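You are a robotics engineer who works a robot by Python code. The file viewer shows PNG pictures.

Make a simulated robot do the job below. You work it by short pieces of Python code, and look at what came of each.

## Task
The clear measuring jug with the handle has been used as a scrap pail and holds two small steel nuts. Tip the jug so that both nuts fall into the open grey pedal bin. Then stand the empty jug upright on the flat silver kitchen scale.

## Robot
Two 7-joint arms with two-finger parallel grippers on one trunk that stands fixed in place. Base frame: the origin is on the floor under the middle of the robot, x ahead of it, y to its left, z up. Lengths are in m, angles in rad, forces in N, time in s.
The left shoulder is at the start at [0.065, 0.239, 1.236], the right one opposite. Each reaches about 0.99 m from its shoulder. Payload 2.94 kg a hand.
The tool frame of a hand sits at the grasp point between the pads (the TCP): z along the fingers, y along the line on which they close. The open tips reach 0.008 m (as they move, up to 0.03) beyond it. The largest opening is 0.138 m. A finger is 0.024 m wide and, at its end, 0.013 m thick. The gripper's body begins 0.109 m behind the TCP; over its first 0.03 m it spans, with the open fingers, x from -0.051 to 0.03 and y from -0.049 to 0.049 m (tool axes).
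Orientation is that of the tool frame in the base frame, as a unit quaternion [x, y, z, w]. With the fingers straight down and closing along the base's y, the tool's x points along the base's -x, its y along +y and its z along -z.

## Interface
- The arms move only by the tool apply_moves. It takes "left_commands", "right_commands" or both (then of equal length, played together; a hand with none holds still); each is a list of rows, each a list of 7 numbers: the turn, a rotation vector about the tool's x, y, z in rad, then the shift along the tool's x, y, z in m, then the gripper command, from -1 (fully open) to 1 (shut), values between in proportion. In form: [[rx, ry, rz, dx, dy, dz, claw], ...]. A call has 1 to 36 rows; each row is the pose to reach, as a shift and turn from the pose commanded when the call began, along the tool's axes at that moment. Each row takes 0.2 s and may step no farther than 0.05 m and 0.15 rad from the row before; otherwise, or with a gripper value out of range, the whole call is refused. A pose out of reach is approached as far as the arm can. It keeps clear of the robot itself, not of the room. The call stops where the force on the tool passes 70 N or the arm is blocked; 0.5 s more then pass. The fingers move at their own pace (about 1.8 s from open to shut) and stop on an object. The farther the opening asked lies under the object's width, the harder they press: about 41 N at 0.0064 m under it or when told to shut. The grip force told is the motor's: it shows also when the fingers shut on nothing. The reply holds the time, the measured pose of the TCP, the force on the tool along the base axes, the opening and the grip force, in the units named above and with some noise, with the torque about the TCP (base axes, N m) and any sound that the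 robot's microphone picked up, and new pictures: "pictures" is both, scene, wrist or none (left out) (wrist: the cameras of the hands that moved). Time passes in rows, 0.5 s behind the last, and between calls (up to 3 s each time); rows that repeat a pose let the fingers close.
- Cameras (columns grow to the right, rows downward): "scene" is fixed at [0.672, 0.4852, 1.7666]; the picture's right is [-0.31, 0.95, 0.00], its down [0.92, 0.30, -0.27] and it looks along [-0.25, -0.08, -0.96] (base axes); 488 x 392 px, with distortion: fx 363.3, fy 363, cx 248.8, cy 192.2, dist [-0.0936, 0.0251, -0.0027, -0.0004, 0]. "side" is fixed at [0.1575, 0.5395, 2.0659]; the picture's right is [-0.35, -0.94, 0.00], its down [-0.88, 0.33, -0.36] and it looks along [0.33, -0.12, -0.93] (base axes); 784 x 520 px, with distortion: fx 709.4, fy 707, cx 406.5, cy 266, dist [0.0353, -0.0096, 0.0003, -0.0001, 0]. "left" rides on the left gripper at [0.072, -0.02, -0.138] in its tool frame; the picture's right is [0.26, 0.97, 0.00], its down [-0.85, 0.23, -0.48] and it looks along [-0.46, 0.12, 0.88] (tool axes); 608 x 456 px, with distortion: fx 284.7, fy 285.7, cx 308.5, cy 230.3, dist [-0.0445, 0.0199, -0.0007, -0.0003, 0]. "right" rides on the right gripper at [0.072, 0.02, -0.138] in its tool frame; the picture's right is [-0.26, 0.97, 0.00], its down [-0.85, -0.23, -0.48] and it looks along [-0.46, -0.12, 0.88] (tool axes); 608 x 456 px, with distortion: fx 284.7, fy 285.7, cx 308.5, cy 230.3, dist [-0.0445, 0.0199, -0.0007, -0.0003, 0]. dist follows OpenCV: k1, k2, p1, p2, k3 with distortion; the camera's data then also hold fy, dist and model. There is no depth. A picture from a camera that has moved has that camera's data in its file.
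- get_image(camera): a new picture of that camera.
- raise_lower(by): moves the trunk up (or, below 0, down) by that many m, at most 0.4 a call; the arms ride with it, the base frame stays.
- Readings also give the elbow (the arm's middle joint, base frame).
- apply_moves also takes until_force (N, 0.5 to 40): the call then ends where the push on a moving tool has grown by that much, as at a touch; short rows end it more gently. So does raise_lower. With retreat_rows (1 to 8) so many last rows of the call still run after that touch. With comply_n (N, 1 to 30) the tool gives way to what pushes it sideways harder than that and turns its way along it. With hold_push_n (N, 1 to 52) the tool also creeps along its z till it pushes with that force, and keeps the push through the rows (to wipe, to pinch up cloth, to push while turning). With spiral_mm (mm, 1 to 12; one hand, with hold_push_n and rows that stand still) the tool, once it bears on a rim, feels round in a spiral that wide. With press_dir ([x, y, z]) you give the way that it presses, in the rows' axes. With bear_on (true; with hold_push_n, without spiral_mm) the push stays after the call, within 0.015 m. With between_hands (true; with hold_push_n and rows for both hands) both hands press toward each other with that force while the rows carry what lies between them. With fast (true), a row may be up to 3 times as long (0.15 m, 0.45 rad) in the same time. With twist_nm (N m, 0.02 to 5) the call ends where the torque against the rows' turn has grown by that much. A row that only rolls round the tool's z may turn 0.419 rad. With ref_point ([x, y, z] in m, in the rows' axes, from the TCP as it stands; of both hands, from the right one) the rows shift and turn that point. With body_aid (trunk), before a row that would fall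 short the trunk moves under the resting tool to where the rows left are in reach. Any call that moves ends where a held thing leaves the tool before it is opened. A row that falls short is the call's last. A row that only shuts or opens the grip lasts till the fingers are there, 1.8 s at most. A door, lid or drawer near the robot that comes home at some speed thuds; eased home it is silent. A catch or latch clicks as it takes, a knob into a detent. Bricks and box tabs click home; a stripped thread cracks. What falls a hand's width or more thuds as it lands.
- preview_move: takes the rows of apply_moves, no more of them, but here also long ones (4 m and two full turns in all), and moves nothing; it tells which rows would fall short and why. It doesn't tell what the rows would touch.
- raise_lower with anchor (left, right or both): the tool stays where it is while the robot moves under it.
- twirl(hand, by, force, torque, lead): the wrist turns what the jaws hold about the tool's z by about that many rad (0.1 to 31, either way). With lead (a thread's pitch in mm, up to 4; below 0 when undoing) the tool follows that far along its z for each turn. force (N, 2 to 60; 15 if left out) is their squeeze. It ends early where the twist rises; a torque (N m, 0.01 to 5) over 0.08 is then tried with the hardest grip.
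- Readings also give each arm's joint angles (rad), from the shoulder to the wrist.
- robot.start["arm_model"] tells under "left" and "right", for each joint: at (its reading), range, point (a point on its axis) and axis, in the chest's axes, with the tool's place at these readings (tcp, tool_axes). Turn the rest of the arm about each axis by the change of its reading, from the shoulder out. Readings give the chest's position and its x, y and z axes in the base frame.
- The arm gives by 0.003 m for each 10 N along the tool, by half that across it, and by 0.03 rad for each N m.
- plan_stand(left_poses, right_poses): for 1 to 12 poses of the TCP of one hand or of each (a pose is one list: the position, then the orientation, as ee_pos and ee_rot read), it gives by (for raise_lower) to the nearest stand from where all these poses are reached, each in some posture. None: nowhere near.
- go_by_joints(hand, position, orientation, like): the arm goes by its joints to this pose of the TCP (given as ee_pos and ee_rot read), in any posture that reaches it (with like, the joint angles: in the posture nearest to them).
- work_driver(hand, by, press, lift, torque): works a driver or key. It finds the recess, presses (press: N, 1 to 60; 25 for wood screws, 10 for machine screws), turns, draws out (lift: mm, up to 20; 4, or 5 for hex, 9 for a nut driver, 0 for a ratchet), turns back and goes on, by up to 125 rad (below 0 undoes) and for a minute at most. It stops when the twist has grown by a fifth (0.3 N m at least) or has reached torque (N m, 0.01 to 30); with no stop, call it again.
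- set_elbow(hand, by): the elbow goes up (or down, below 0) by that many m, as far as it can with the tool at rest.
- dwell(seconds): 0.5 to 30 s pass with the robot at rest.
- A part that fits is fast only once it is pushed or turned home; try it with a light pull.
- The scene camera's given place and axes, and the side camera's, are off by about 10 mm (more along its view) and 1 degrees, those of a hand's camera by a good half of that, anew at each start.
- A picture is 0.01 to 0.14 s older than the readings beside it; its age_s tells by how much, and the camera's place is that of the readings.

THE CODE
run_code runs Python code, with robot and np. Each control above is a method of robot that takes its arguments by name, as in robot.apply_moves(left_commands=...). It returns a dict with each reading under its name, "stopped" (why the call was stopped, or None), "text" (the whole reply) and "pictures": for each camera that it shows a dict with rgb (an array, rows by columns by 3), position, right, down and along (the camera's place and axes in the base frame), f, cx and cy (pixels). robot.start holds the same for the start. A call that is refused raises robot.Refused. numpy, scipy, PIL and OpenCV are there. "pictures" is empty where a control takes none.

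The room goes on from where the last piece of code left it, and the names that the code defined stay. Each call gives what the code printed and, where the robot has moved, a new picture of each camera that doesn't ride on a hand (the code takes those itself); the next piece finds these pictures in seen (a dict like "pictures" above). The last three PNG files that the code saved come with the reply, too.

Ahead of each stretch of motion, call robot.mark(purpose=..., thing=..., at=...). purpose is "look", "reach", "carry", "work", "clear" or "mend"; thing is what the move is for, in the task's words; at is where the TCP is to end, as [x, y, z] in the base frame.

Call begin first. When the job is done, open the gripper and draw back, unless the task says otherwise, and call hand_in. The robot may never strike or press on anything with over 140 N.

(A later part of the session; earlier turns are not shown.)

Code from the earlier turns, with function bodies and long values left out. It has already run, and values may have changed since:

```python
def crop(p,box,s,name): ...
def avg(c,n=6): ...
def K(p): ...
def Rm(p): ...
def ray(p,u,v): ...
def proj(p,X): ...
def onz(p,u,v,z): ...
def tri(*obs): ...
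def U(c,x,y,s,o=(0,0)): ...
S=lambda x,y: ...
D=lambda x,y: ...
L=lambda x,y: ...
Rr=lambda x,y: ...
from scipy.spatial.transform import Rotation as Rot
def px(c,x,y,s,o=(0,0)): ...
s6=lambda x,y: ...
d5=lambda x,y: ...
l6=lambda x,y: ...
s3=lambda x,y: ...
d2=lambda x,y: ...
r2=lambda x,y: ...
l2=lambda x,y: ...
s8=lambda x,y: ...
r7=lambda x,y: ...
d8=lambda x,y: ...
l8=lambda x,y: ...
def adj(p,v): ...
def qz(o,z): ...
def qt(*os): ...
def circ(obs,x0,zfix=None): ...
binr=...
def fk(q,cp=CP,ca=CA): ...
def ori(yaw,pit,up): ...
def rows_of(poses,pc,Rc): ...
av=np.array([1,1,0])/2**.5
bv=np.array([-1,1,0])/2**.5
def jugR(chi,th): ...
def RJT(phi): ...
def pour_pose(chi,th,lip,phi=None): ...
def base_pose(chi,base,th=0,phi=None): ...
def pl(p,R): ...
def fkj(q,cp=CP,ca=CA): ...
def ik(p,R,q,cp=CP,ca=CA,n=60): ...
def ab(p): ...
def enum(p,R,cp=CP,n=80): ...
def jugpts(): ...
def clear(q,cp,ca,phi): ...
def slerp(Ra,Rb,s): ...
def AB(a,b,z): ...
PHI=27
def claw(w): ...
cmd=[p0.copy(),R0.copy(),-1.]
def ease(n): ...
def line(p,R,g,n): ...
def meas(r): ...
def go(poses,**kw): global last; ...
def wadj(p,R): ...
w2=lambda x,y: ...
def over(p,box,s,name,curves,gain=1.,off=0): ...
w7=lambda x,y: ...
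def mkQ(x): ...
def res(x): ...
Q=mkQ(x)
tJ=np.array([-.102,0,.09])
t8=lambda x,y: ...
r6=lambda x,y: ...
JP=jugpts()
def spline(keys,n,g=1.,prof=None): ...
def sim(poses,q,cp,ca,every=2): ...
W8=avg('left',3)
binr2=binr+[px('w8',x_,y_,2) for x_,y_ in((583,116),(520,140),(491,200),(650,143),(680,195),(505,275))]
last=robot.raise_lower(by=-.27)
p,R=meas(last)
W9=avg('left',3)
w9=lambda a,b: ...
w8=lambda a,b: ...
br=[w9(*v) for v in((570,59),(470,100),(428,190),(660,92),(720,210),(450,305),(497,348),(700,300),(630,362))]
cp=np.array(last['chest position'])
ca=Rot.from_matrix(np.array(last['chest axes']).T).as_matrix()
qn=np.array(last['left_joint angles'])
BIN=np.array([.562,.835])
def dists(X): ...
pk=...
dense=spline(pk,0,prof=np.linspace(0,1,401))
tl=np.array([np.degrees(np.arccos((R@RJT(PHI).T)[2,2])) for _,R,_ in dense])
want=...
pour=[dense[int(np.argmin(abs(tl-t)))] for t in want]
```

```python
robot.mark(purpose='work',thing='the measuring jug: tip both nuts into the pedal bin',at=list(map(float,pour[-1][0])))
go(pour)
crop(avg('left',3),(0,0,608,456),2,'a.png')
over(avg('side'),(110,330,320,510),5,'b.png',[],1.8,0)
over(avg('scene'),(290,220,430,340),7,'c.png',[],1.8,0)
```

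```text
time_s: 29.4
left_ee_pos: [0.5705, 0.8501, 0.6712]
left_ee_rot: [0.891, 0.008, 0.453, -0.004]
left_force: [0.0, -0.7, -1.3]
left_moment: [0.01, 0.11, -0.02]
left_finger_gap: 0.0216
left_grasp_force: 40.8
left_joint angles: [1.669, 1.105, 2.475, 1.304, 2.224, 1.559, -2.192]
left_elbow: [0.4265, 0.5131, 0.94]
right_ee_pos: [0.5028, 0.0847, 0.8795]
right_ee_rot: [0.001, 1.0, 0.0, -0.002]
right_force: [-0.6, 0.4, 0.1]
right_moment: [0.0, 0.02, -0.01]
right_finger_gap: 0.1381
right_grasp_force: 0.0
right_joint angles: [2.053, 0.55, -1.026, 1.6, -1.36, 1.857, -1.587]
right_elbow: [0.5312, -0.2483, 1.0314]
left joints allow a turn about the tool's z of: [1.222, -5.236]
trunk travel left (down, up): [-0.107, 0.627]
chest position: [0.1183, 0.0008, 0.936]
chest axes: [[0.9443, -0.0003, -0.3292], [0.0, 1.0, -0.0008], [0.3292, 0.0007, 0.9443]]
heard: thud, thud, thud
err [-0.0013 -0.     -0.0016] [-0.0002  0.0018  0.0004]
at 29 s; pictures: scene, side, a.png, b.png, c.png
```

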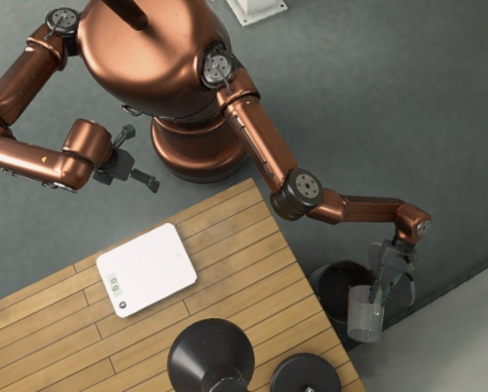

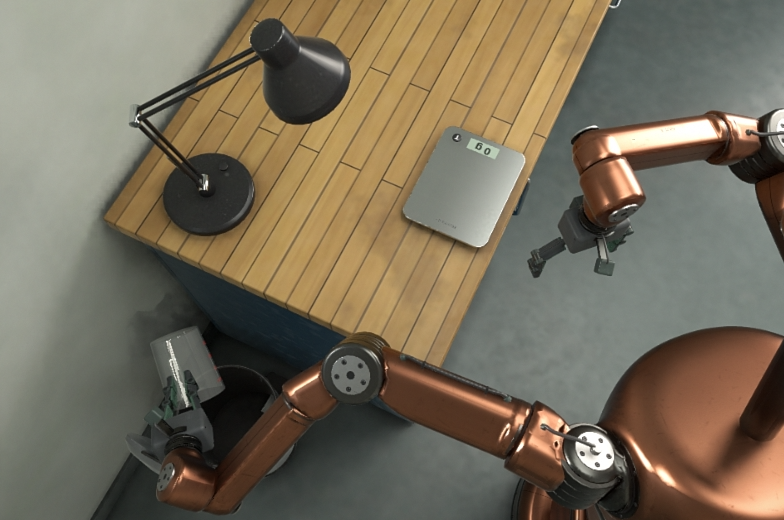

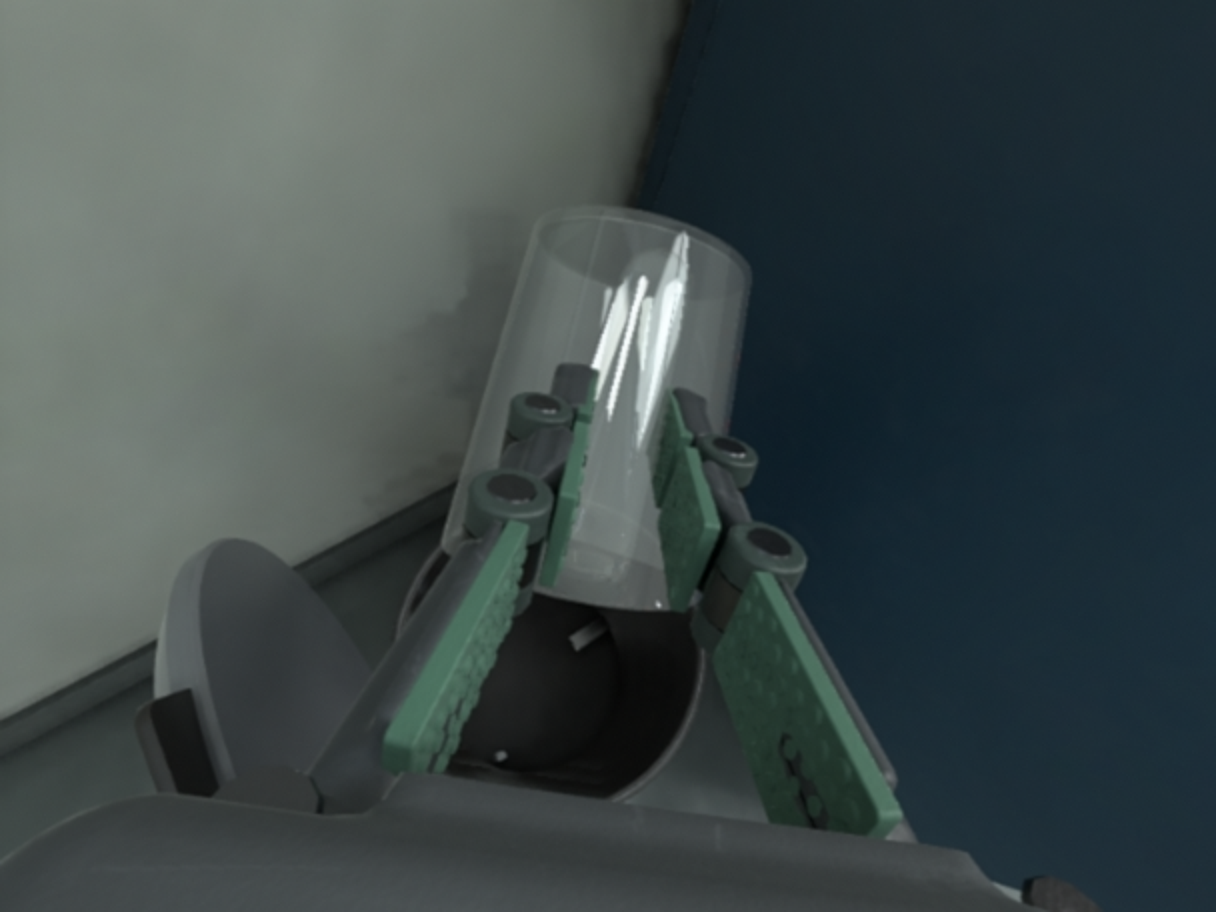

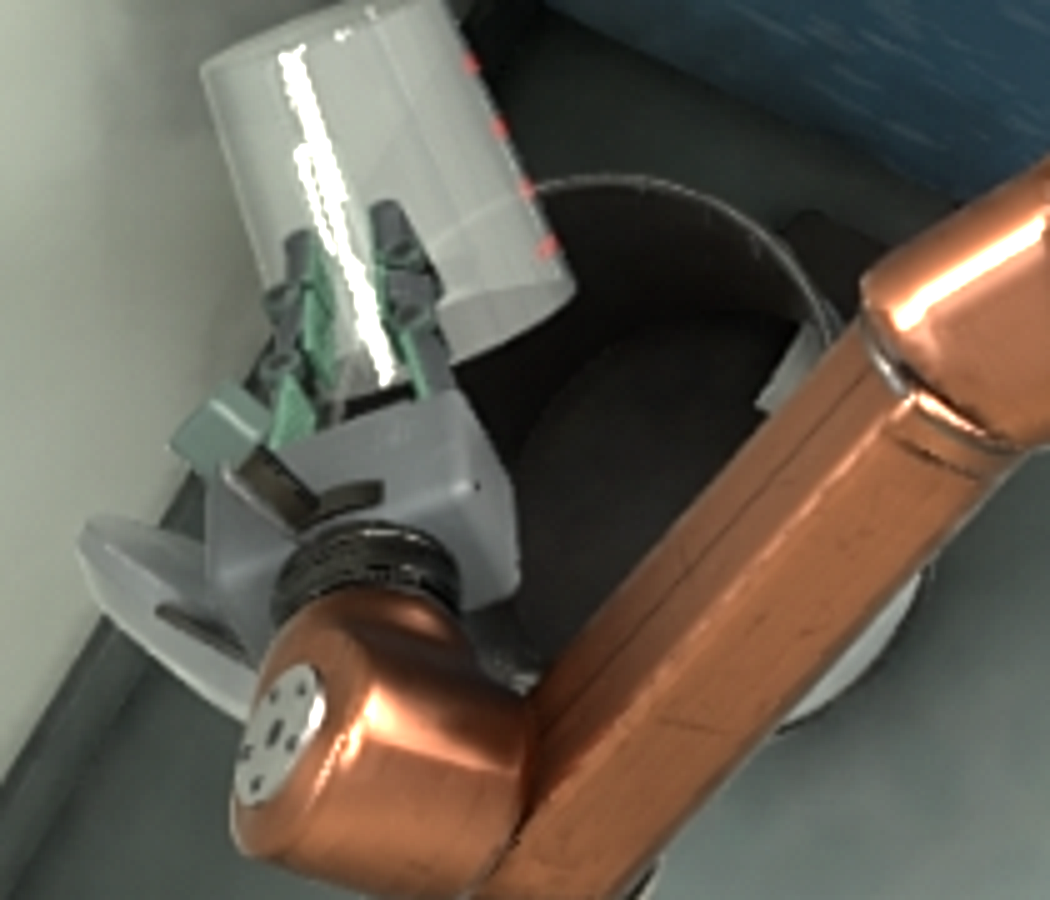

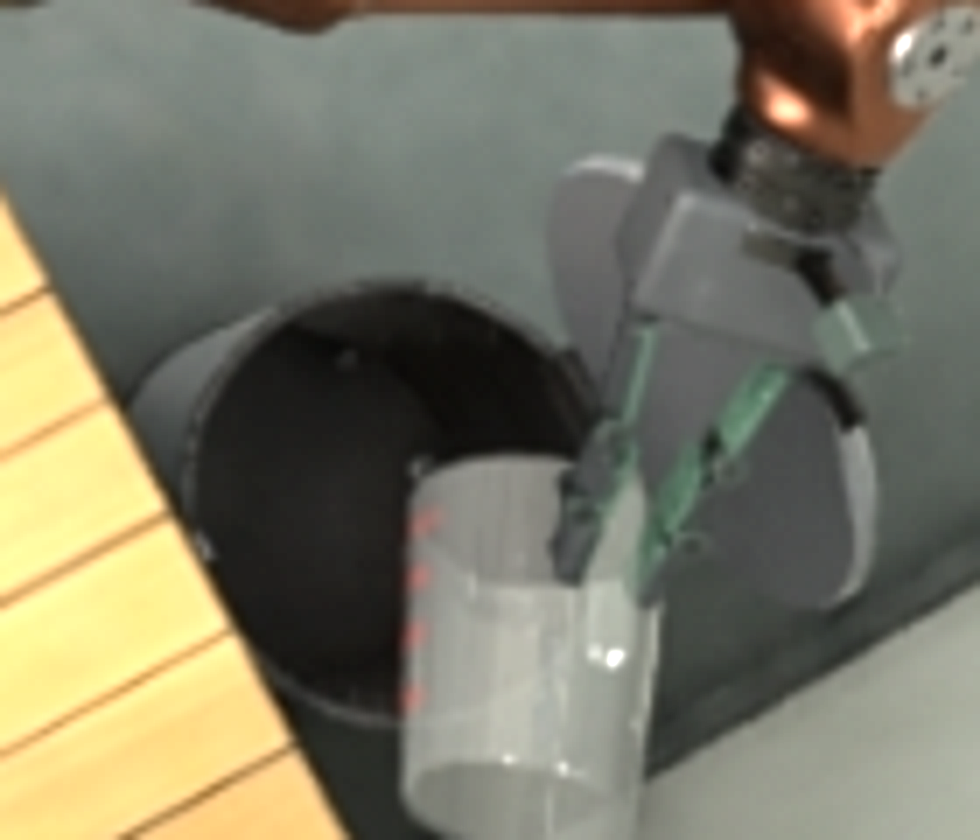

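```python
Rj=cmd[1]@RJT(PHI).T;X=(JP-tJ)@Rj.T+cmd[0];print('min b',(X@bv).min(),'max a',(X@av).max())
robot.mark(purpose='carry',thing='the empty jug, up from the bin toward the kitchen scale',at=list(map(float,cmd[0]+[0,0,.27])))
last=robot.raise_lower(by=.27);print(last['text'])
cmd[0]=cmd[0]+[0,0,.27]
p,R=meas(last);print(p-cmd[0],Rot.from_matrix(R@cmd[1].T).as_rotvec())
crop(avg('left',3),(0,0,608,456),2,'a.png')
over(avg('side'),(110,330,320,510),5,'b.png',[],2.2,0)
over(avg('scene'),(290,220,430,340),7,'c.png',[],2.5,0)
```

```text
min b 0.07204001238400677 max a 1.1324721890757055
time_s: 33.4
left_ee_pos: [0.5718, 0.8489, 0.9412]
left_ee_rot: [0.891, 0.007, 0.454, -0.005]
left_force: [-0.5, -0.1, -1.6]
left_moment: [-0.02, 0.12, 0.0]
left_finger_gap: 0.0216
left_grasp_force: 40.8
left_joint angles: [1.304, 0.92, 2.416, 1.045, 2.386, 1.435, -1.96]
left_elbow: [0.3396, 0.4965, 1.1715]
right_ee_pos: [0.5041, 0.083, 1.1484]
right_ee_rot: [0.0, 1.0, -0.001, 0.002]
right_force: [-0.8, -0.3, -0.5]
right_moment: [0.02, 0.03, -0.04]
right_finger_gap: 0.1381
right_grasp_force: 0.1
right_joint angles: [1.822, 0.478, -1.1, 1.318, -1.405, 1.817, -1.881]
right_elbow: [0.4303, -0.242, 1.3196]
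trunk travel left (down, up): [-0.377, 0.357]
chest position: [0.0263, 0.0009, 1.2052]
chest axes: [[0.9976, -0.0001, -0.0696], [0.0, 1.0, -0.0005], [0.0696, 0.0005, 0.9976]]
[ 1.95779764e-05 -1.22637400e-03 -1.56860915e-03] [ 2.55421046e-03 -5.63235481e-07 -4.39680835e-04]
at 33 s; pictures: scene, side, a.png, b.png, c.png
```

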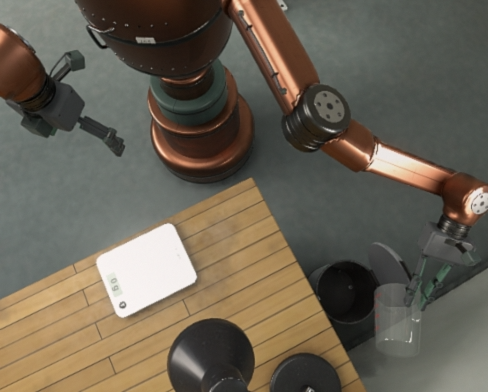

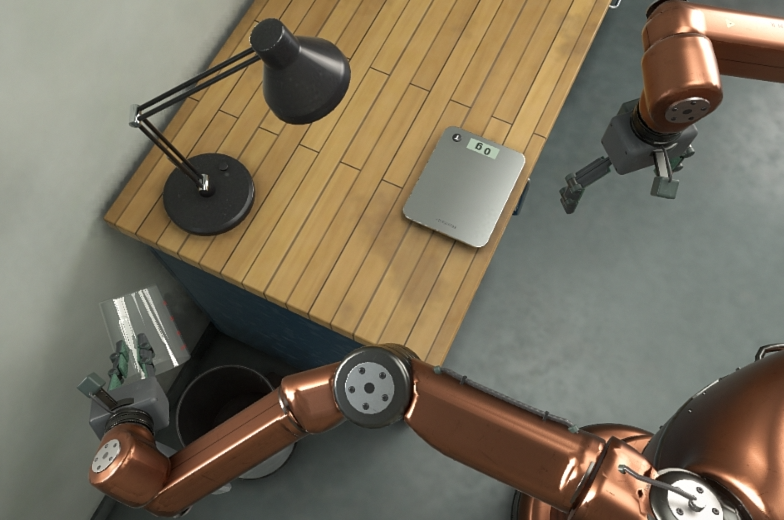

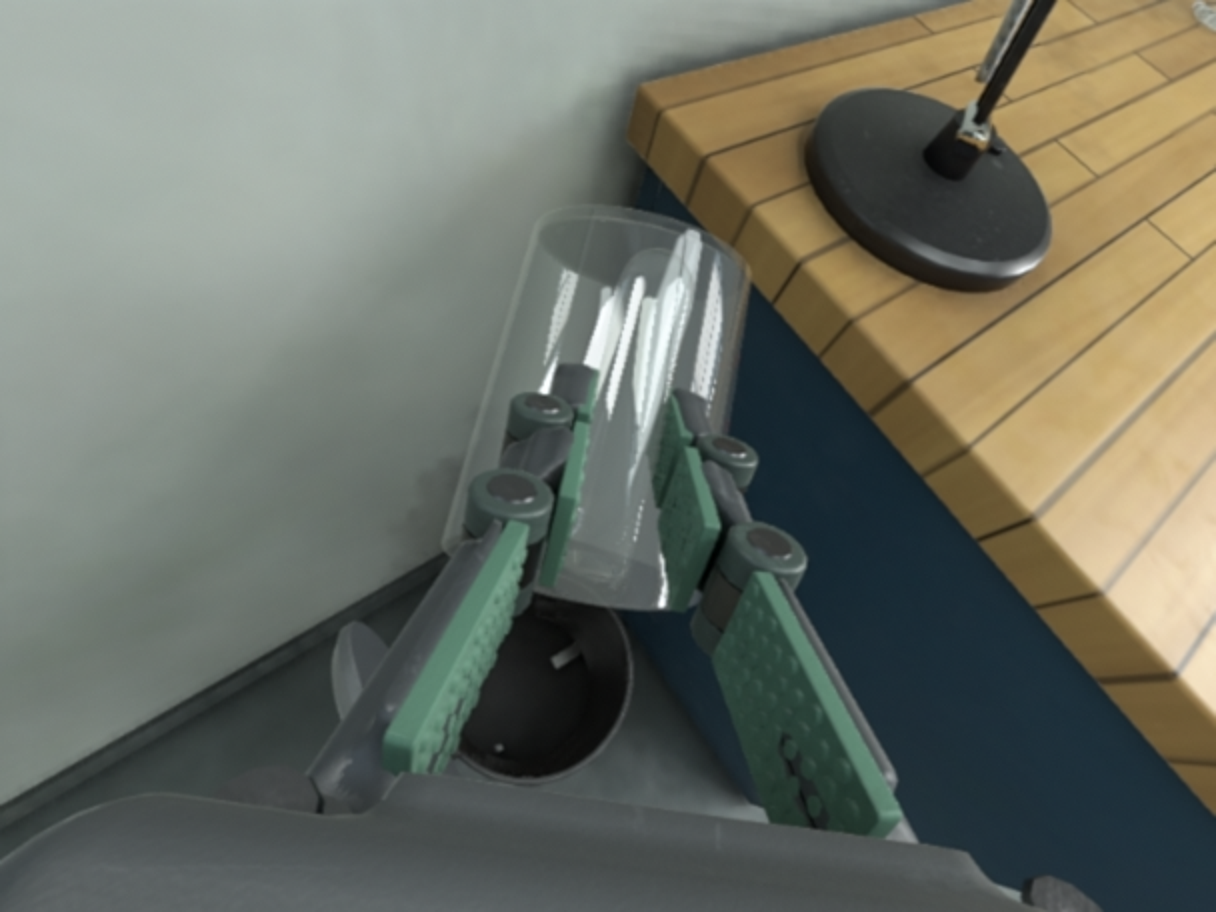

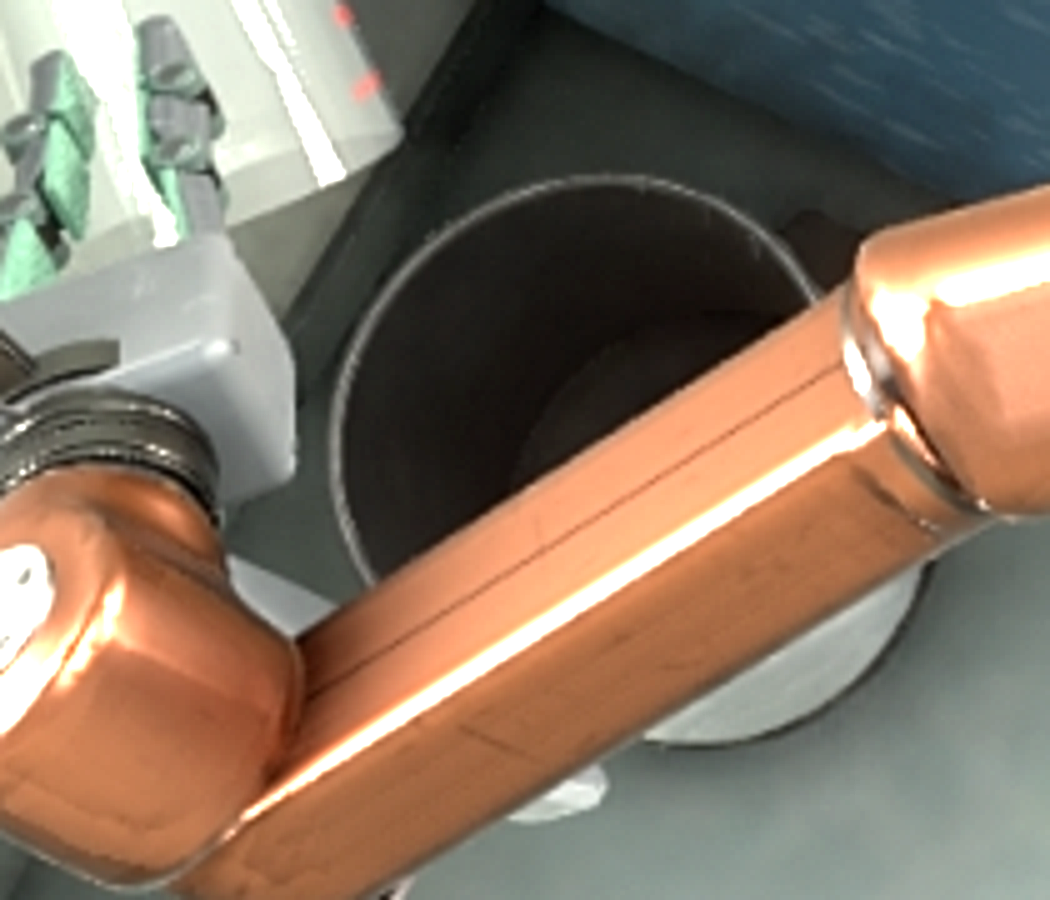

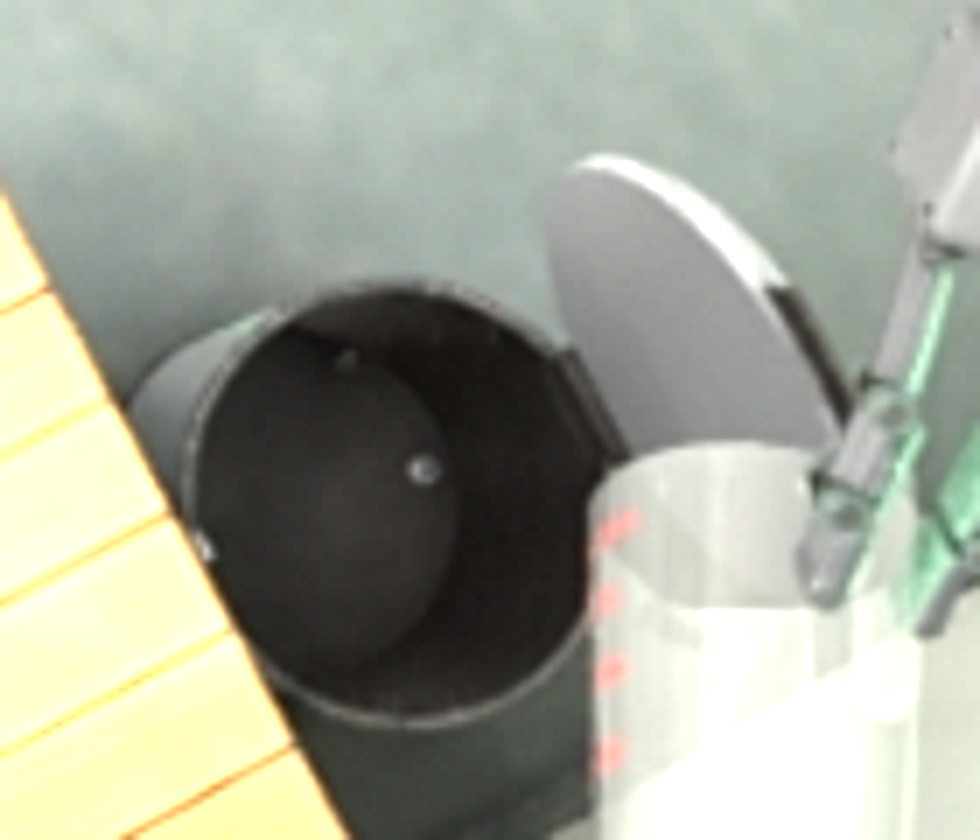

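```python
cp=np.array(last['chest position']);ca=Rot.from_matrix(np.array(last['chest axes']).T).as_matrix();qn=np.array(last['left_joint angles'])
d0=dists
def dists(X):
    d=d0(X);X=np.atleast_2d(X)
    obs=[([.504,.083,z],.065) for z in(1.29,1.35,1.41)]+[([.43,.103,1.29],.03),([.504,.16,1.16],.025),([.504,.15,1.21],.025)]
    d['right']=np.min([np.linalg.norm(X-c,axis=1)-r for c,r in obs],axis=0);return d
PL=np.array([.697,.224]);ZS=.879
for chi in(-60,-68):
    end=base_pose(chi,np.r_[PL,ZS+.022]);ov=base_pose(chi,[.60,.295,ZS+.045])
    back=spline([(cmd[0],cmd[1]),(AB(.88,.19,.975),slerp(cmd[1],end[1],.38)),(AB(.75,.12,1.01),slerp(cmd[1],end[1],.72)),(AB(.685,-.01,1.022),slerp(cmd[1],end[1],.94)),ov,end],32)
    q=sim(back,qn,cp,ca,3);pts=fkj(q,cp,ca)[2];print(pts.round(2),{k:round(v.min(),3) for k,v in dists(np.r_[np.linspace(pts[1],pts[3],8),np.linspace(pts[3],pts[5],8)]).items()})
    print(robot.preview_move(left_commands=rows_of(back+[(end[0]-[0,0,.025],end[1],1),(end[0]-[0,0,.02]-.1*end[1][:,2],end[1],1)],cmd[0],cmd[1]))['text'])
```

```text
1 [ 1.31  0.92  2.41  1.06  2.38  1.44 -1.94] 0.0 tilt 117 side -1 lip [1.022 0.176 0.765] (0.069, 'jug', 'counter')
4 [ 1.41  0.89  2.33  1.2   2.23  1.5  -1.72] 0.0 tilt 108 side -13 lip [0.953 0.165 0.775] (0.074, 'jug', 'counter')
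7 [ 1.5   0.88  2.24  1.31  2.03  1.6  -1.4 ] 0.0 tilt 94 side -25 lip [0.861 0.142 0.804] (0.077, 'jug', 'counter')
10 [ 1.57  0.87  2.18  1.39  1.85  1.72 -1.11] 0.0 tilt 78 side -34 lip [0.778 0.108 0.848] (0.071, 'jug', 'counter')
13 [ 1.63  0.85  2.13  1.48  1.69  1.85 -0.86] 0.0 tilt 62 side -41 lip [0.708 0.064 0.902] (0.053, 'jug', 'counter')
16 [ 1.68  0.81  2.12  1.58  1.57  1.97 -0.63] 0.0 tilt 45 side -47 lip [0.657 0.01  0.959] (0.025, 'jug', 'counter')
19 [ 1.79  0.79  2.19  1.68  1.44  1.99 -0.38] 0.0 tilt 28 side -52 lip [ 0.631 -0.056  1.012] (0.022, 'jug', 'counter')
22 [ 1.88  0.72  2.28  1.8   1.43  1.99 -0.13] 0.0 tilt 13 side -56 lip [ 0.625 -0.134  1.052] (0.048, 'jug', 'counter')
25 [1.94 0.59 2.39 1.93 1.53 1.96 0.08] 0.0 tilt 3 side -59 lip [ 0.617 -0.225  1.069] (0.063, 'jug', 'counter')
28 [1.98 0.45 2.55 1.94 1.72 1.87 0.26] 0.0 tilt 1 side 120 lip [ 0.618 -0.325  1.062] (0.055, 'jug', 'counter')
31 [1.9  0.29 2.54 1.81 1.94 1.88 0.42] 0.0 tilt 0 side 120 lip [ 0.632 -0.397  1.046] (0.023, 'up', 'right')
32 [1.9  0.28 2.54 1.8  1.95 1.88 0.43] 0.0 tilt 0 side -84 lip [ 0.633 -0.402  1.045] (0.02, 'up', 'right')
[[0.05 0.18 1.2 ]
 [0.07 0.24 1.23]
 [0.18 0.23 1.26]
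 [0.44 0.22 1.3 ]
 [0.47 0.31 1.23]
 [0.53 0.51 1.11]
 [0.56 0.47 1.08]] {'counter': np.float64(0.246), 'cab': np.float64(0.278), 'wall': np.float64(0.491), 'bin': np.float64(0.795), 'lid': np.float64(0.634), 'lamp': np.float64(0.202), 'right': np.float64(0.09)}
every row is in reach
1 [ 1.31  0.92  2.41  1.06  2.37  1.44 -1.94] 0.0 tilt 116 side -1 lip [1.022 0.176 0.765] (0.069, 'jug', 'counter')
4 [ 1.41  0.89  2.32  1.2   2.22  1.5  -1.72] 0.0 tilt 108 side -12 lip [0.952 0.168 0.775] (0.074, 'jug', 'counter')
7 [ 1.5   0.88  2.22  1.3   2.01  1.6  -1.4 ] 0.0 tilt 93 side -23 lip [0.857 0.149 0.803] (0.078, 'jug', 'counter')
10 [ 1.56  0.87  2.15  1.36  1.82  1.73 -1.11] 0.0 tilt 77 side -32 lip [0.772 0.118 0.847] (0.073, 'jug', 'counter')
13 [ 1.61  0.84  2.1   1.42  1.66  1.87 -0.87] 0.0 tilt 60 side -38 lip [0.699 0.075 0.9  ] (0.054, 'jug', 'counter')
16 [ 1.67  0.8   2.1   1.51  1.52  1.99 -0.65] 0.0 tilt 44 side -44 lip [0.644 0.021 0.957] (0.025, 'jug', 'counter')
19 [ 1.79  0.79  2.19  1.6   1.36  1.99 -0.4 ] 0.0 tilt 27 side -48 lip [ 0.612 -0.046  1.011] (0.021, 'jug', 'counter')
22 [ 1.88  0.74  2.29  1.71  1.33  1.99 -0.15] 0.0 tilt 13 side -52 lip [ 0.601 -0.126  1.051] (0.048, 'jug', 'counter')
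25 [1.92 0.62 2.41 1.79 1.44 1.97 0.08] 0.0 tilt 3 side -55 lip [ 0.602 -0.221  1.069] (0.063, 'jug', 'counter')
28 [1.93 0.5  2.55 1.75 1.62 1.89 0.28] 0.0 tilt 1 side 124 lip [ 0.611 -0.323  1.062] (0.055, 'jug', 'counter')
31 [1.86 0.36 2.55 1.62 1.82 1.89 0.43] 0.0 tilt 0 side 124 lip [ 0.623 -0.394  1.046] (0.04, 'jug', 'counter')
32 [1.86 0.35 2.55 1.61 1.83 1.89 0.44] 0.0 tilt 0 side -167 lip [ 0.624 -0.399  1.045] (0.039, 'jug', 'counter')
[[0.05 0.18 1.2 ]
 [0.07 0.24 1.23]
 [0.18 0.24 1.25]
 [0.44 0.25 1.29]
 [0.48 0.34 1.23]
 [0.57 0.53 1.11]
 [0.59 0.49 1.08]] {'counter': np.float64(0.246), 'cab': np.float64(0.278), 'wall': np.float64(0.447), 'bin': np.float64(0.79), 'lid': np.float64(0.63), 'lamp': np.float64(0.171), 'right': np.float64(0.117)}
every row is in reach
at 33 s; pictures: scene, side
```

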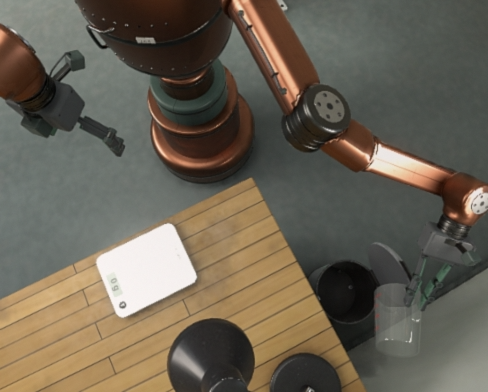

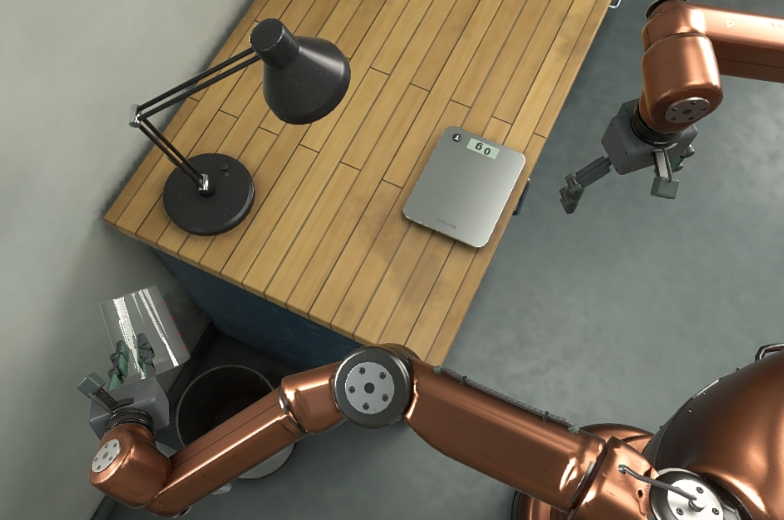

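```python
chi=-75
end=base_pose(chi,np.r_[PL,ZS+.018]);ov=base_pose(-66,[.60,.295,ZS+.05]);Ru=base_pose(-60,[0,0,0])[1]
back=spline([(cmd[0],cmd[1]),(AB(.89,.19,.99),slerp(cmd[1],Ru,.38)),(AB(.77,.11,1.035),slerp(cmd[1],Ru,.72)),(AB(.70,-.02,1.04),slerp(cmd[1],Ru,.94)),ov,end],32)
q=qn;cl=[];es=[]
for p,R,_ in back: q,e=ik(p,R,q,cp,ca);cl.append(clear(q,cp,ca,PHI));es.append(e)
print(min(cl),cl[-1],max(es),q.round(2))
pv=robot.preview_move(left_commands=rows_of(back+[(end[0]-[0,0,.022],end[1],1),(end[0]-[0,0,.018]-.08*end[1][:,2],end[1],1)],cmd[0],cmd[1]))['text'];print(pv)
if pv.startswith('every') and min(cl)[0]>.03:
    robot.mark(purpose='carry',thing='the empty jug, onto the kitchen scale',at=list(map(float,end[0]-[0,0,.018])))
    go(back);W10=avg('left',3);crop(W10,(0,0,608,456),2,'a.png');crop(avg('right',3),(0,0,608,456),2,'b.png');crop(avg('side'),(380,80,560,270),5,'c.png')
```

```text
(0.035, 'jug', 'counter') (0.035, 'jug', 'counter') 6.073249138493738e-05 [1.8  0.4  2.55 1.42 1.76 1.92 0.47]
every row is in reach
time_s: 40.3
left_ee_pos: [0.6706, 0.3207, 0.9857]
left_ee_rot: [0.518, 0.678, -0.318, 0.414]
left_force: [-0.2, 1.2, -1.8]
left_moment: [0.13, 0.01, -0.01]
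left_finger_gap: 0.0216
left_grasp_force: 40.8
left_joint angles: [1.796, 0.4, 2.55, 1.421, 1.758, 1.913, 0.471]
left_elbow: [0.4379, 0.277, 1.2765]
right_ee_pos: [0.5044, 0.0822, 1.1483]
right_ee_rot: [0.0, 1.0, 0.0, 0.002]
right_force: [0.8, 0.5, 0.1]
right_moment: [0.0, 0.01, -0.02]
right_finger_gap: 0.1381
right_grasp_force: 0.1
right_joint angles: [1.819, 0.478, -1.101, 1.319, -1.407, 1.813, -1.881]
right_elbow: [0.4323, -0.2477, 1.3198]
left joints allow a turn about the tool's z of: [3.491, -2.443]
trunk travel left (down, up): [-0.377, 0.357]
chest position: [0.0245, 0.0007, 1.2076]
chest axes: [[0.9976, 0.0, -0.0689], [0.0, 1.0, -0.0004], [0.0689, 0.0004, 0.9976]]
err [-0.     -0.0018 -0.0013] [0.0008 0.0026 0.0028]
at 40 s; pictures: scene, side, a.png, b.png, c.png
```

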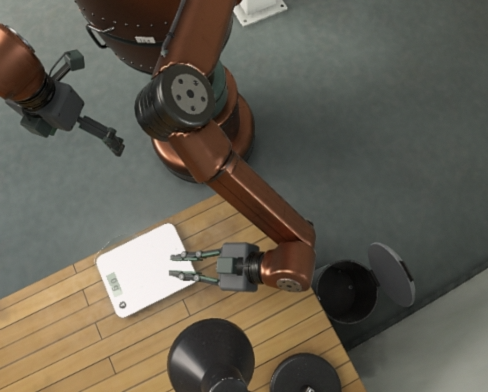

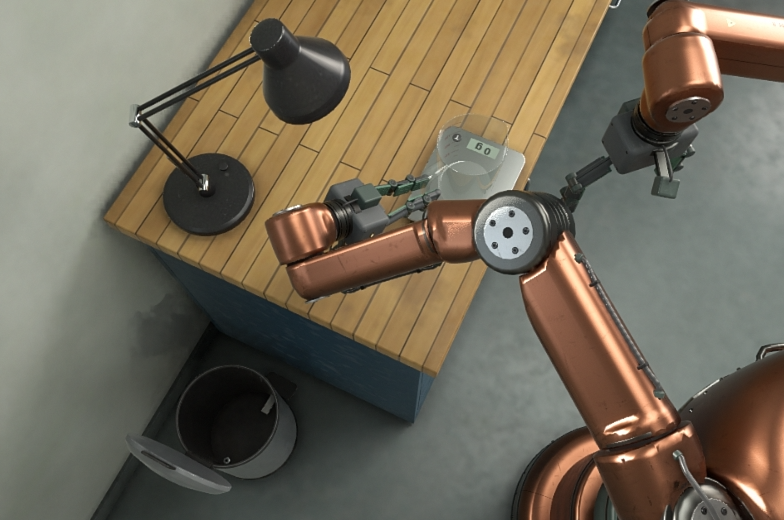

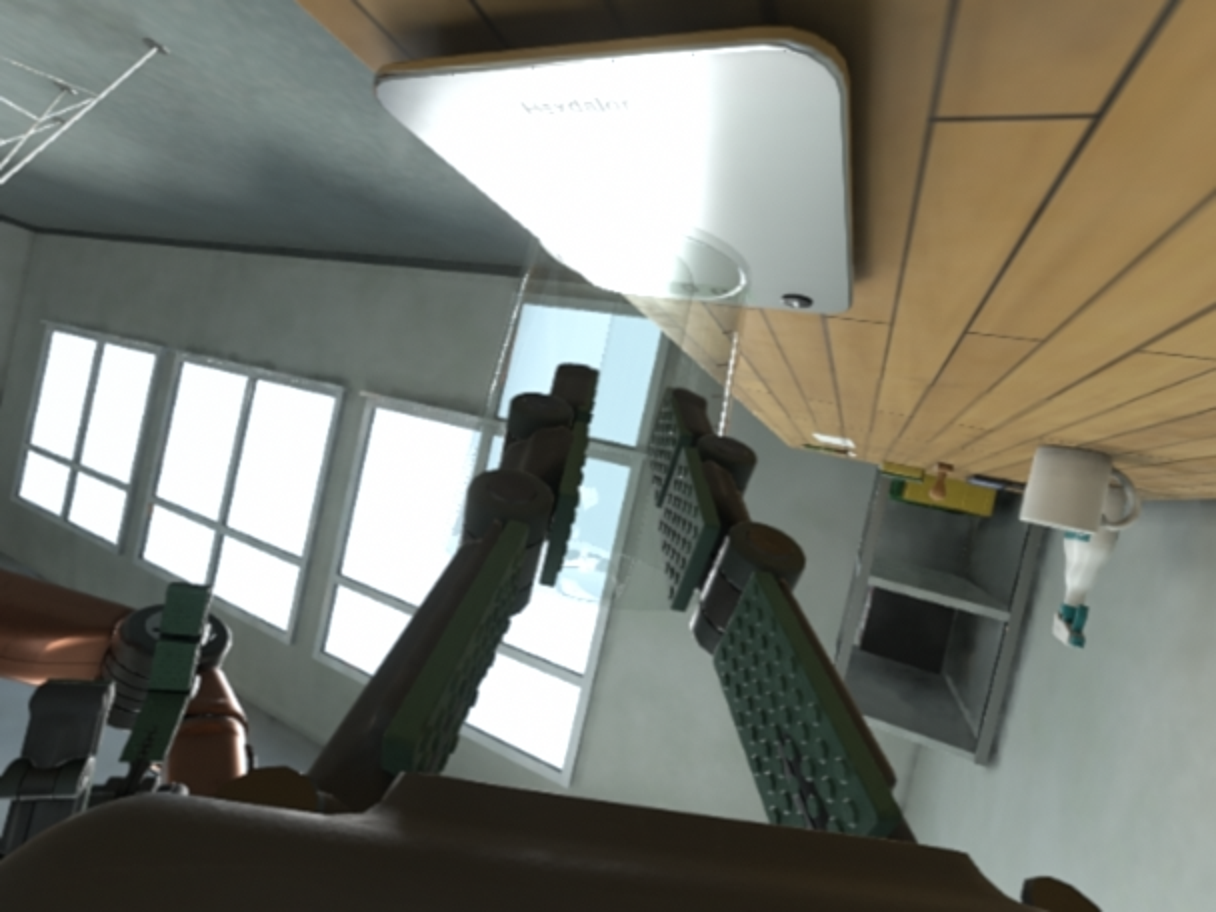

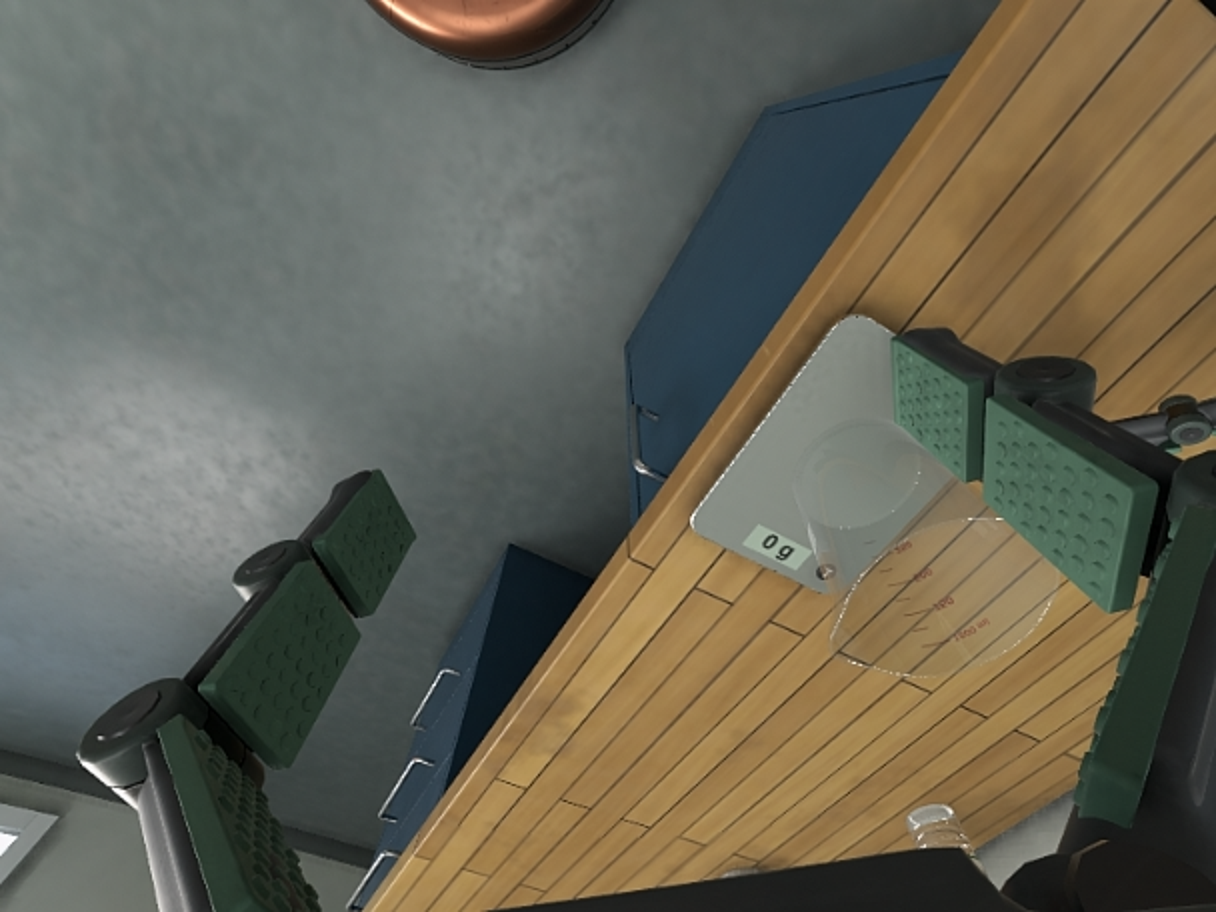

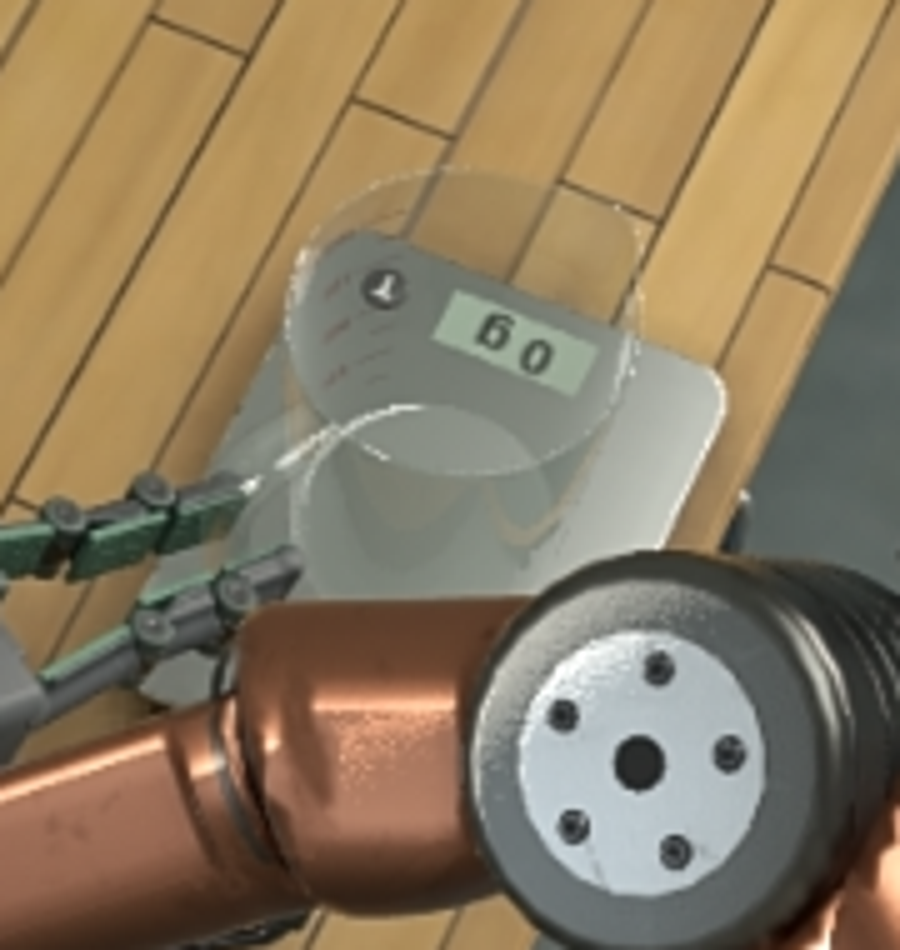

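```python
poses=[(cmd[0]-[0,0,d],cmd[1],1.) for d in(.004,.008,.011,.013,.015,.0165,.018,.0195,.021,.0225,.024)]
go(poses,until_force=2.5)
crop(avg('right',3),(320,140,560,350),5,'a.png')
```

```text
time_s: 42.8
left_ee_pos: [0.6717, 0.3208, 0.9684]
left_ee_rot: [0.519, 0.677, -0.319, 0.414]
left_force: [0.2, -0.3, -1.3]
left_moment: [0.08, 0.0, 0.0]
left_finger_gap: 0.0216
left_grasp_force: 40.5
left_joint angles: [1.761, 0.403, 2.567, 1.395, 1.77, 1.901, 0.463]
left_elbow: [0.4398, 0.2787, 1.2651]
right_ee_pos: [0.504, 0.082, 1.1483]
right_ee_rot: [0.0, 1.0, 0.0, 0.002]
right_force: [0.5, 0.2, 1.3]
right_moment: [0.0, 0.01, 0.02]
right_finger_gap: 0.1381
right_grasp_force: 0.0
right_joint angles: [1.819, 0.478, -1.101, 1.319, -1.407, 1.815, -1.881]
right_elbow: [0.4364, -0.2435, 1.3172]
left joints allow a turn about the tool's z of: [3.491, -2.443]
trunk travel left (down, up): [-0.378, 0.356]
chest position: [0.0241, 0.0006, 1.2075]
chest axes: [[0.9976, -0.0001, -0.0686], [0.0001, 1.0, -0.0002], [0.0686, 0.0002, 0.9976]]
stopped in row 10 (left hand): the force on the tool changed by as much as was asked; the commanded pose now lies on the row's line, as far along as the tool got
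err [ 0.0011 -0.0017  0.0054] [-0.0004  0.0022 -0.0004]
at 43 s; pictures: scene, side, a.png
```

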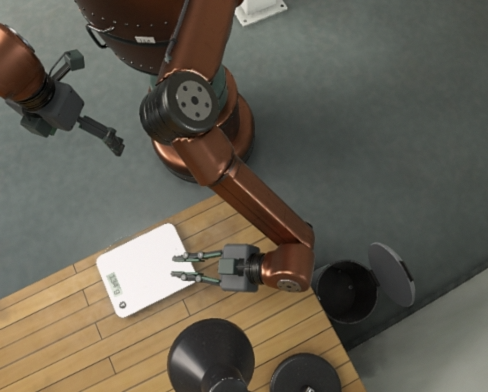

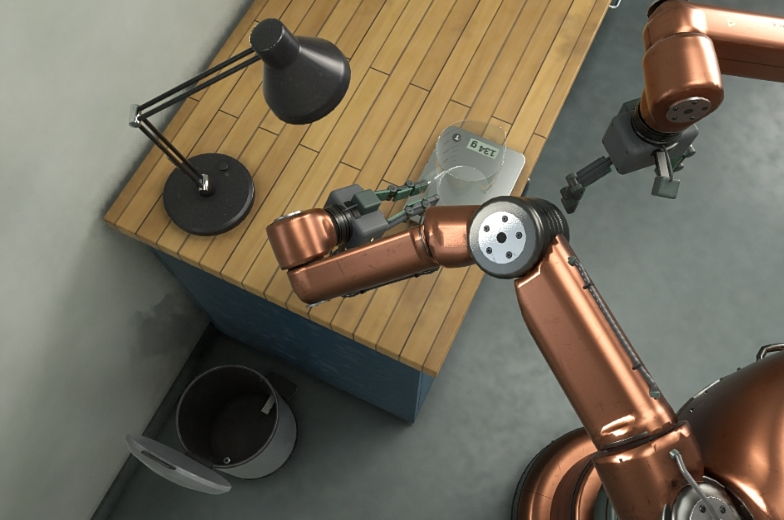

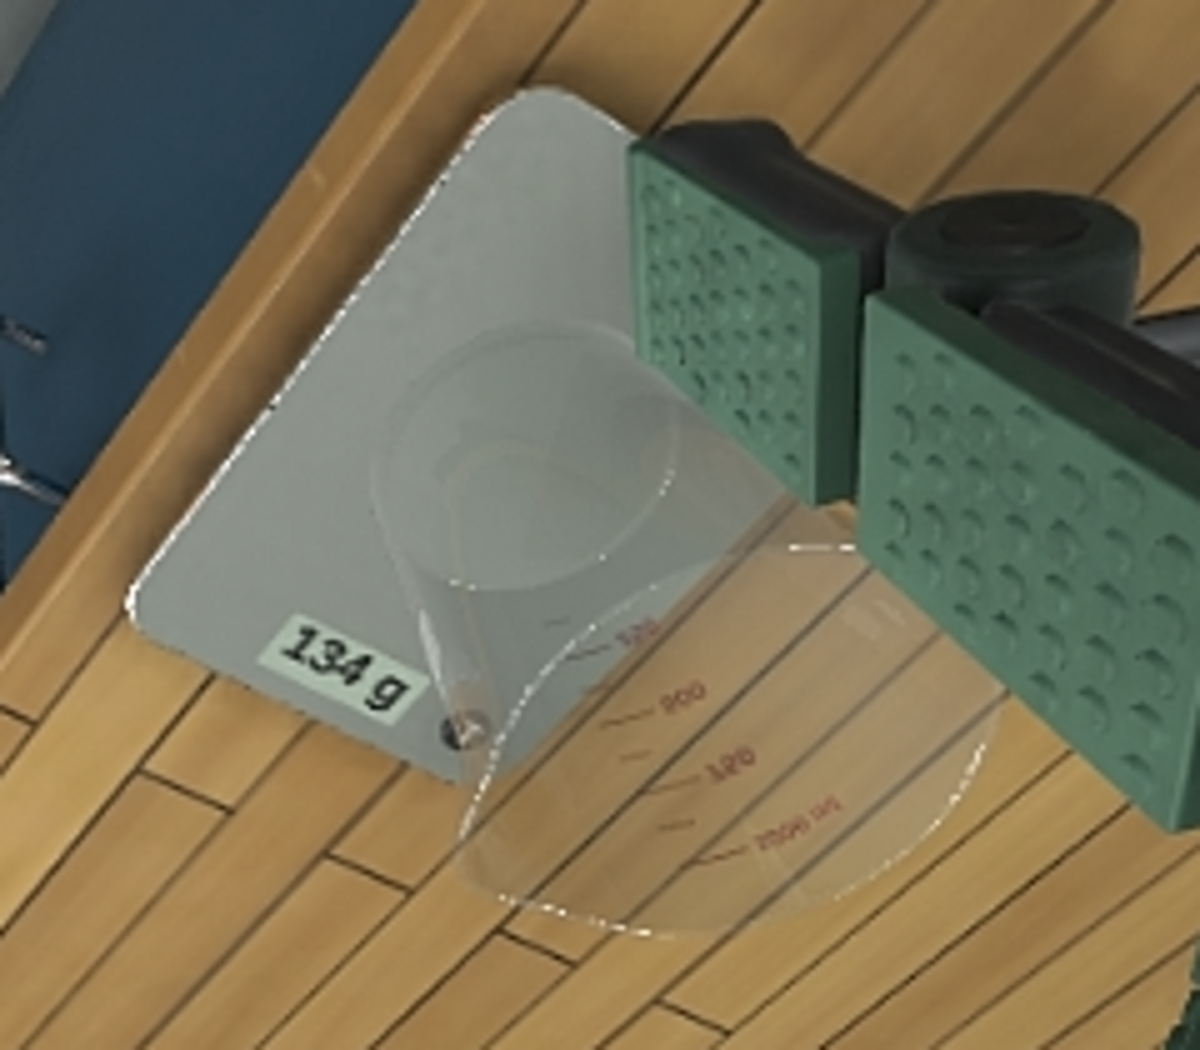

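```python
o=claw(.06);p1=cmd[0]-.05*cmd[1][:,2];p2=cmd[0]-.125*cmd[1][:,2]+[-.03,0,0]
poses=[(cmd[0].copy(),cmd[1].copy(),o)]+spline([(cmd[0],cmd[1]),(p1,cmd[1]),(p2,cmd[1])],9,o)
gs=[o]*4+list(np.linspace(o,-1,7)[1:]);poses=[(p,R,float(g_)) for (p,R,_),g_ in zip(poses,gs)]
pv=robot.preview_move(left_commands=rows_of(poses,cmd[0],cmd[1]))['text'];print(pv)
if pv.startswith('every'):
    robot.mark(purpose='clear',thing='the empty jug on the kitchen scale',at=list(map(float,p2)))
    go(poses)
    crop(avg('left',3),(0,0,608,456),2,'a.png');crop(avg('side'),(380,80,560,270),5,'b.png');over(avg('scene'),(290,220,430,340),7,'c.png',[],2.5,0)
```

```text
every row is in reach
time_s: 46.1
left_ee_pos: [0.6116, 0.4288, 1.0248]
left_ee_rot: [0.52, 0.676, -0.319, 0.413]
left_force: [0.1, -0.2, -0.2]
left_moment: [-0.02, -0.01, -0.04]
left_finger_gap: 0.1382
left_grasp_force: 0.0
left_joint angles: [1.805, 0.634, 2.492, 1.381, 1.536, 2.007, 0.379]
left_elbow: [0.4176, 0.3579, 1.3007]
right_ee_pos: [0.5039, 0.0821, 1.1485]
right_ee_rot: [0.0, 1.0, 0.0, 0.002]
right_force: [-0.1, 0.0, 0.7]
right_moment: [0.03, 0.0, 0.02]
right_finger_gap: 0.1381
right_grasp_force: 0.1
right_joint angles: [1.819, 0.478, -1.101, 1.319, -1.407, 1.813, -1.881]
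right_elbow: [0.4364, -0.2435, 1.3172]
left joints allow a turn about the tool's z of: [3.316, -2.618]
trunk travel left (down, up): [-0.378, 0.356]
chest position: [0.026, -0.0005, 1.2073]
chest axes: [[0.9977, 0.0, -0.0683], [0.0, 1.0, -0.0002], [0.0683, 0.0002, 0.9977]]
err [-0.0014  0.0004 -0.0004] [ 0.0012 -0.0001 -0.003 ]
at 46 s; pictures: scene, side, a.png, b.png, c.png
```

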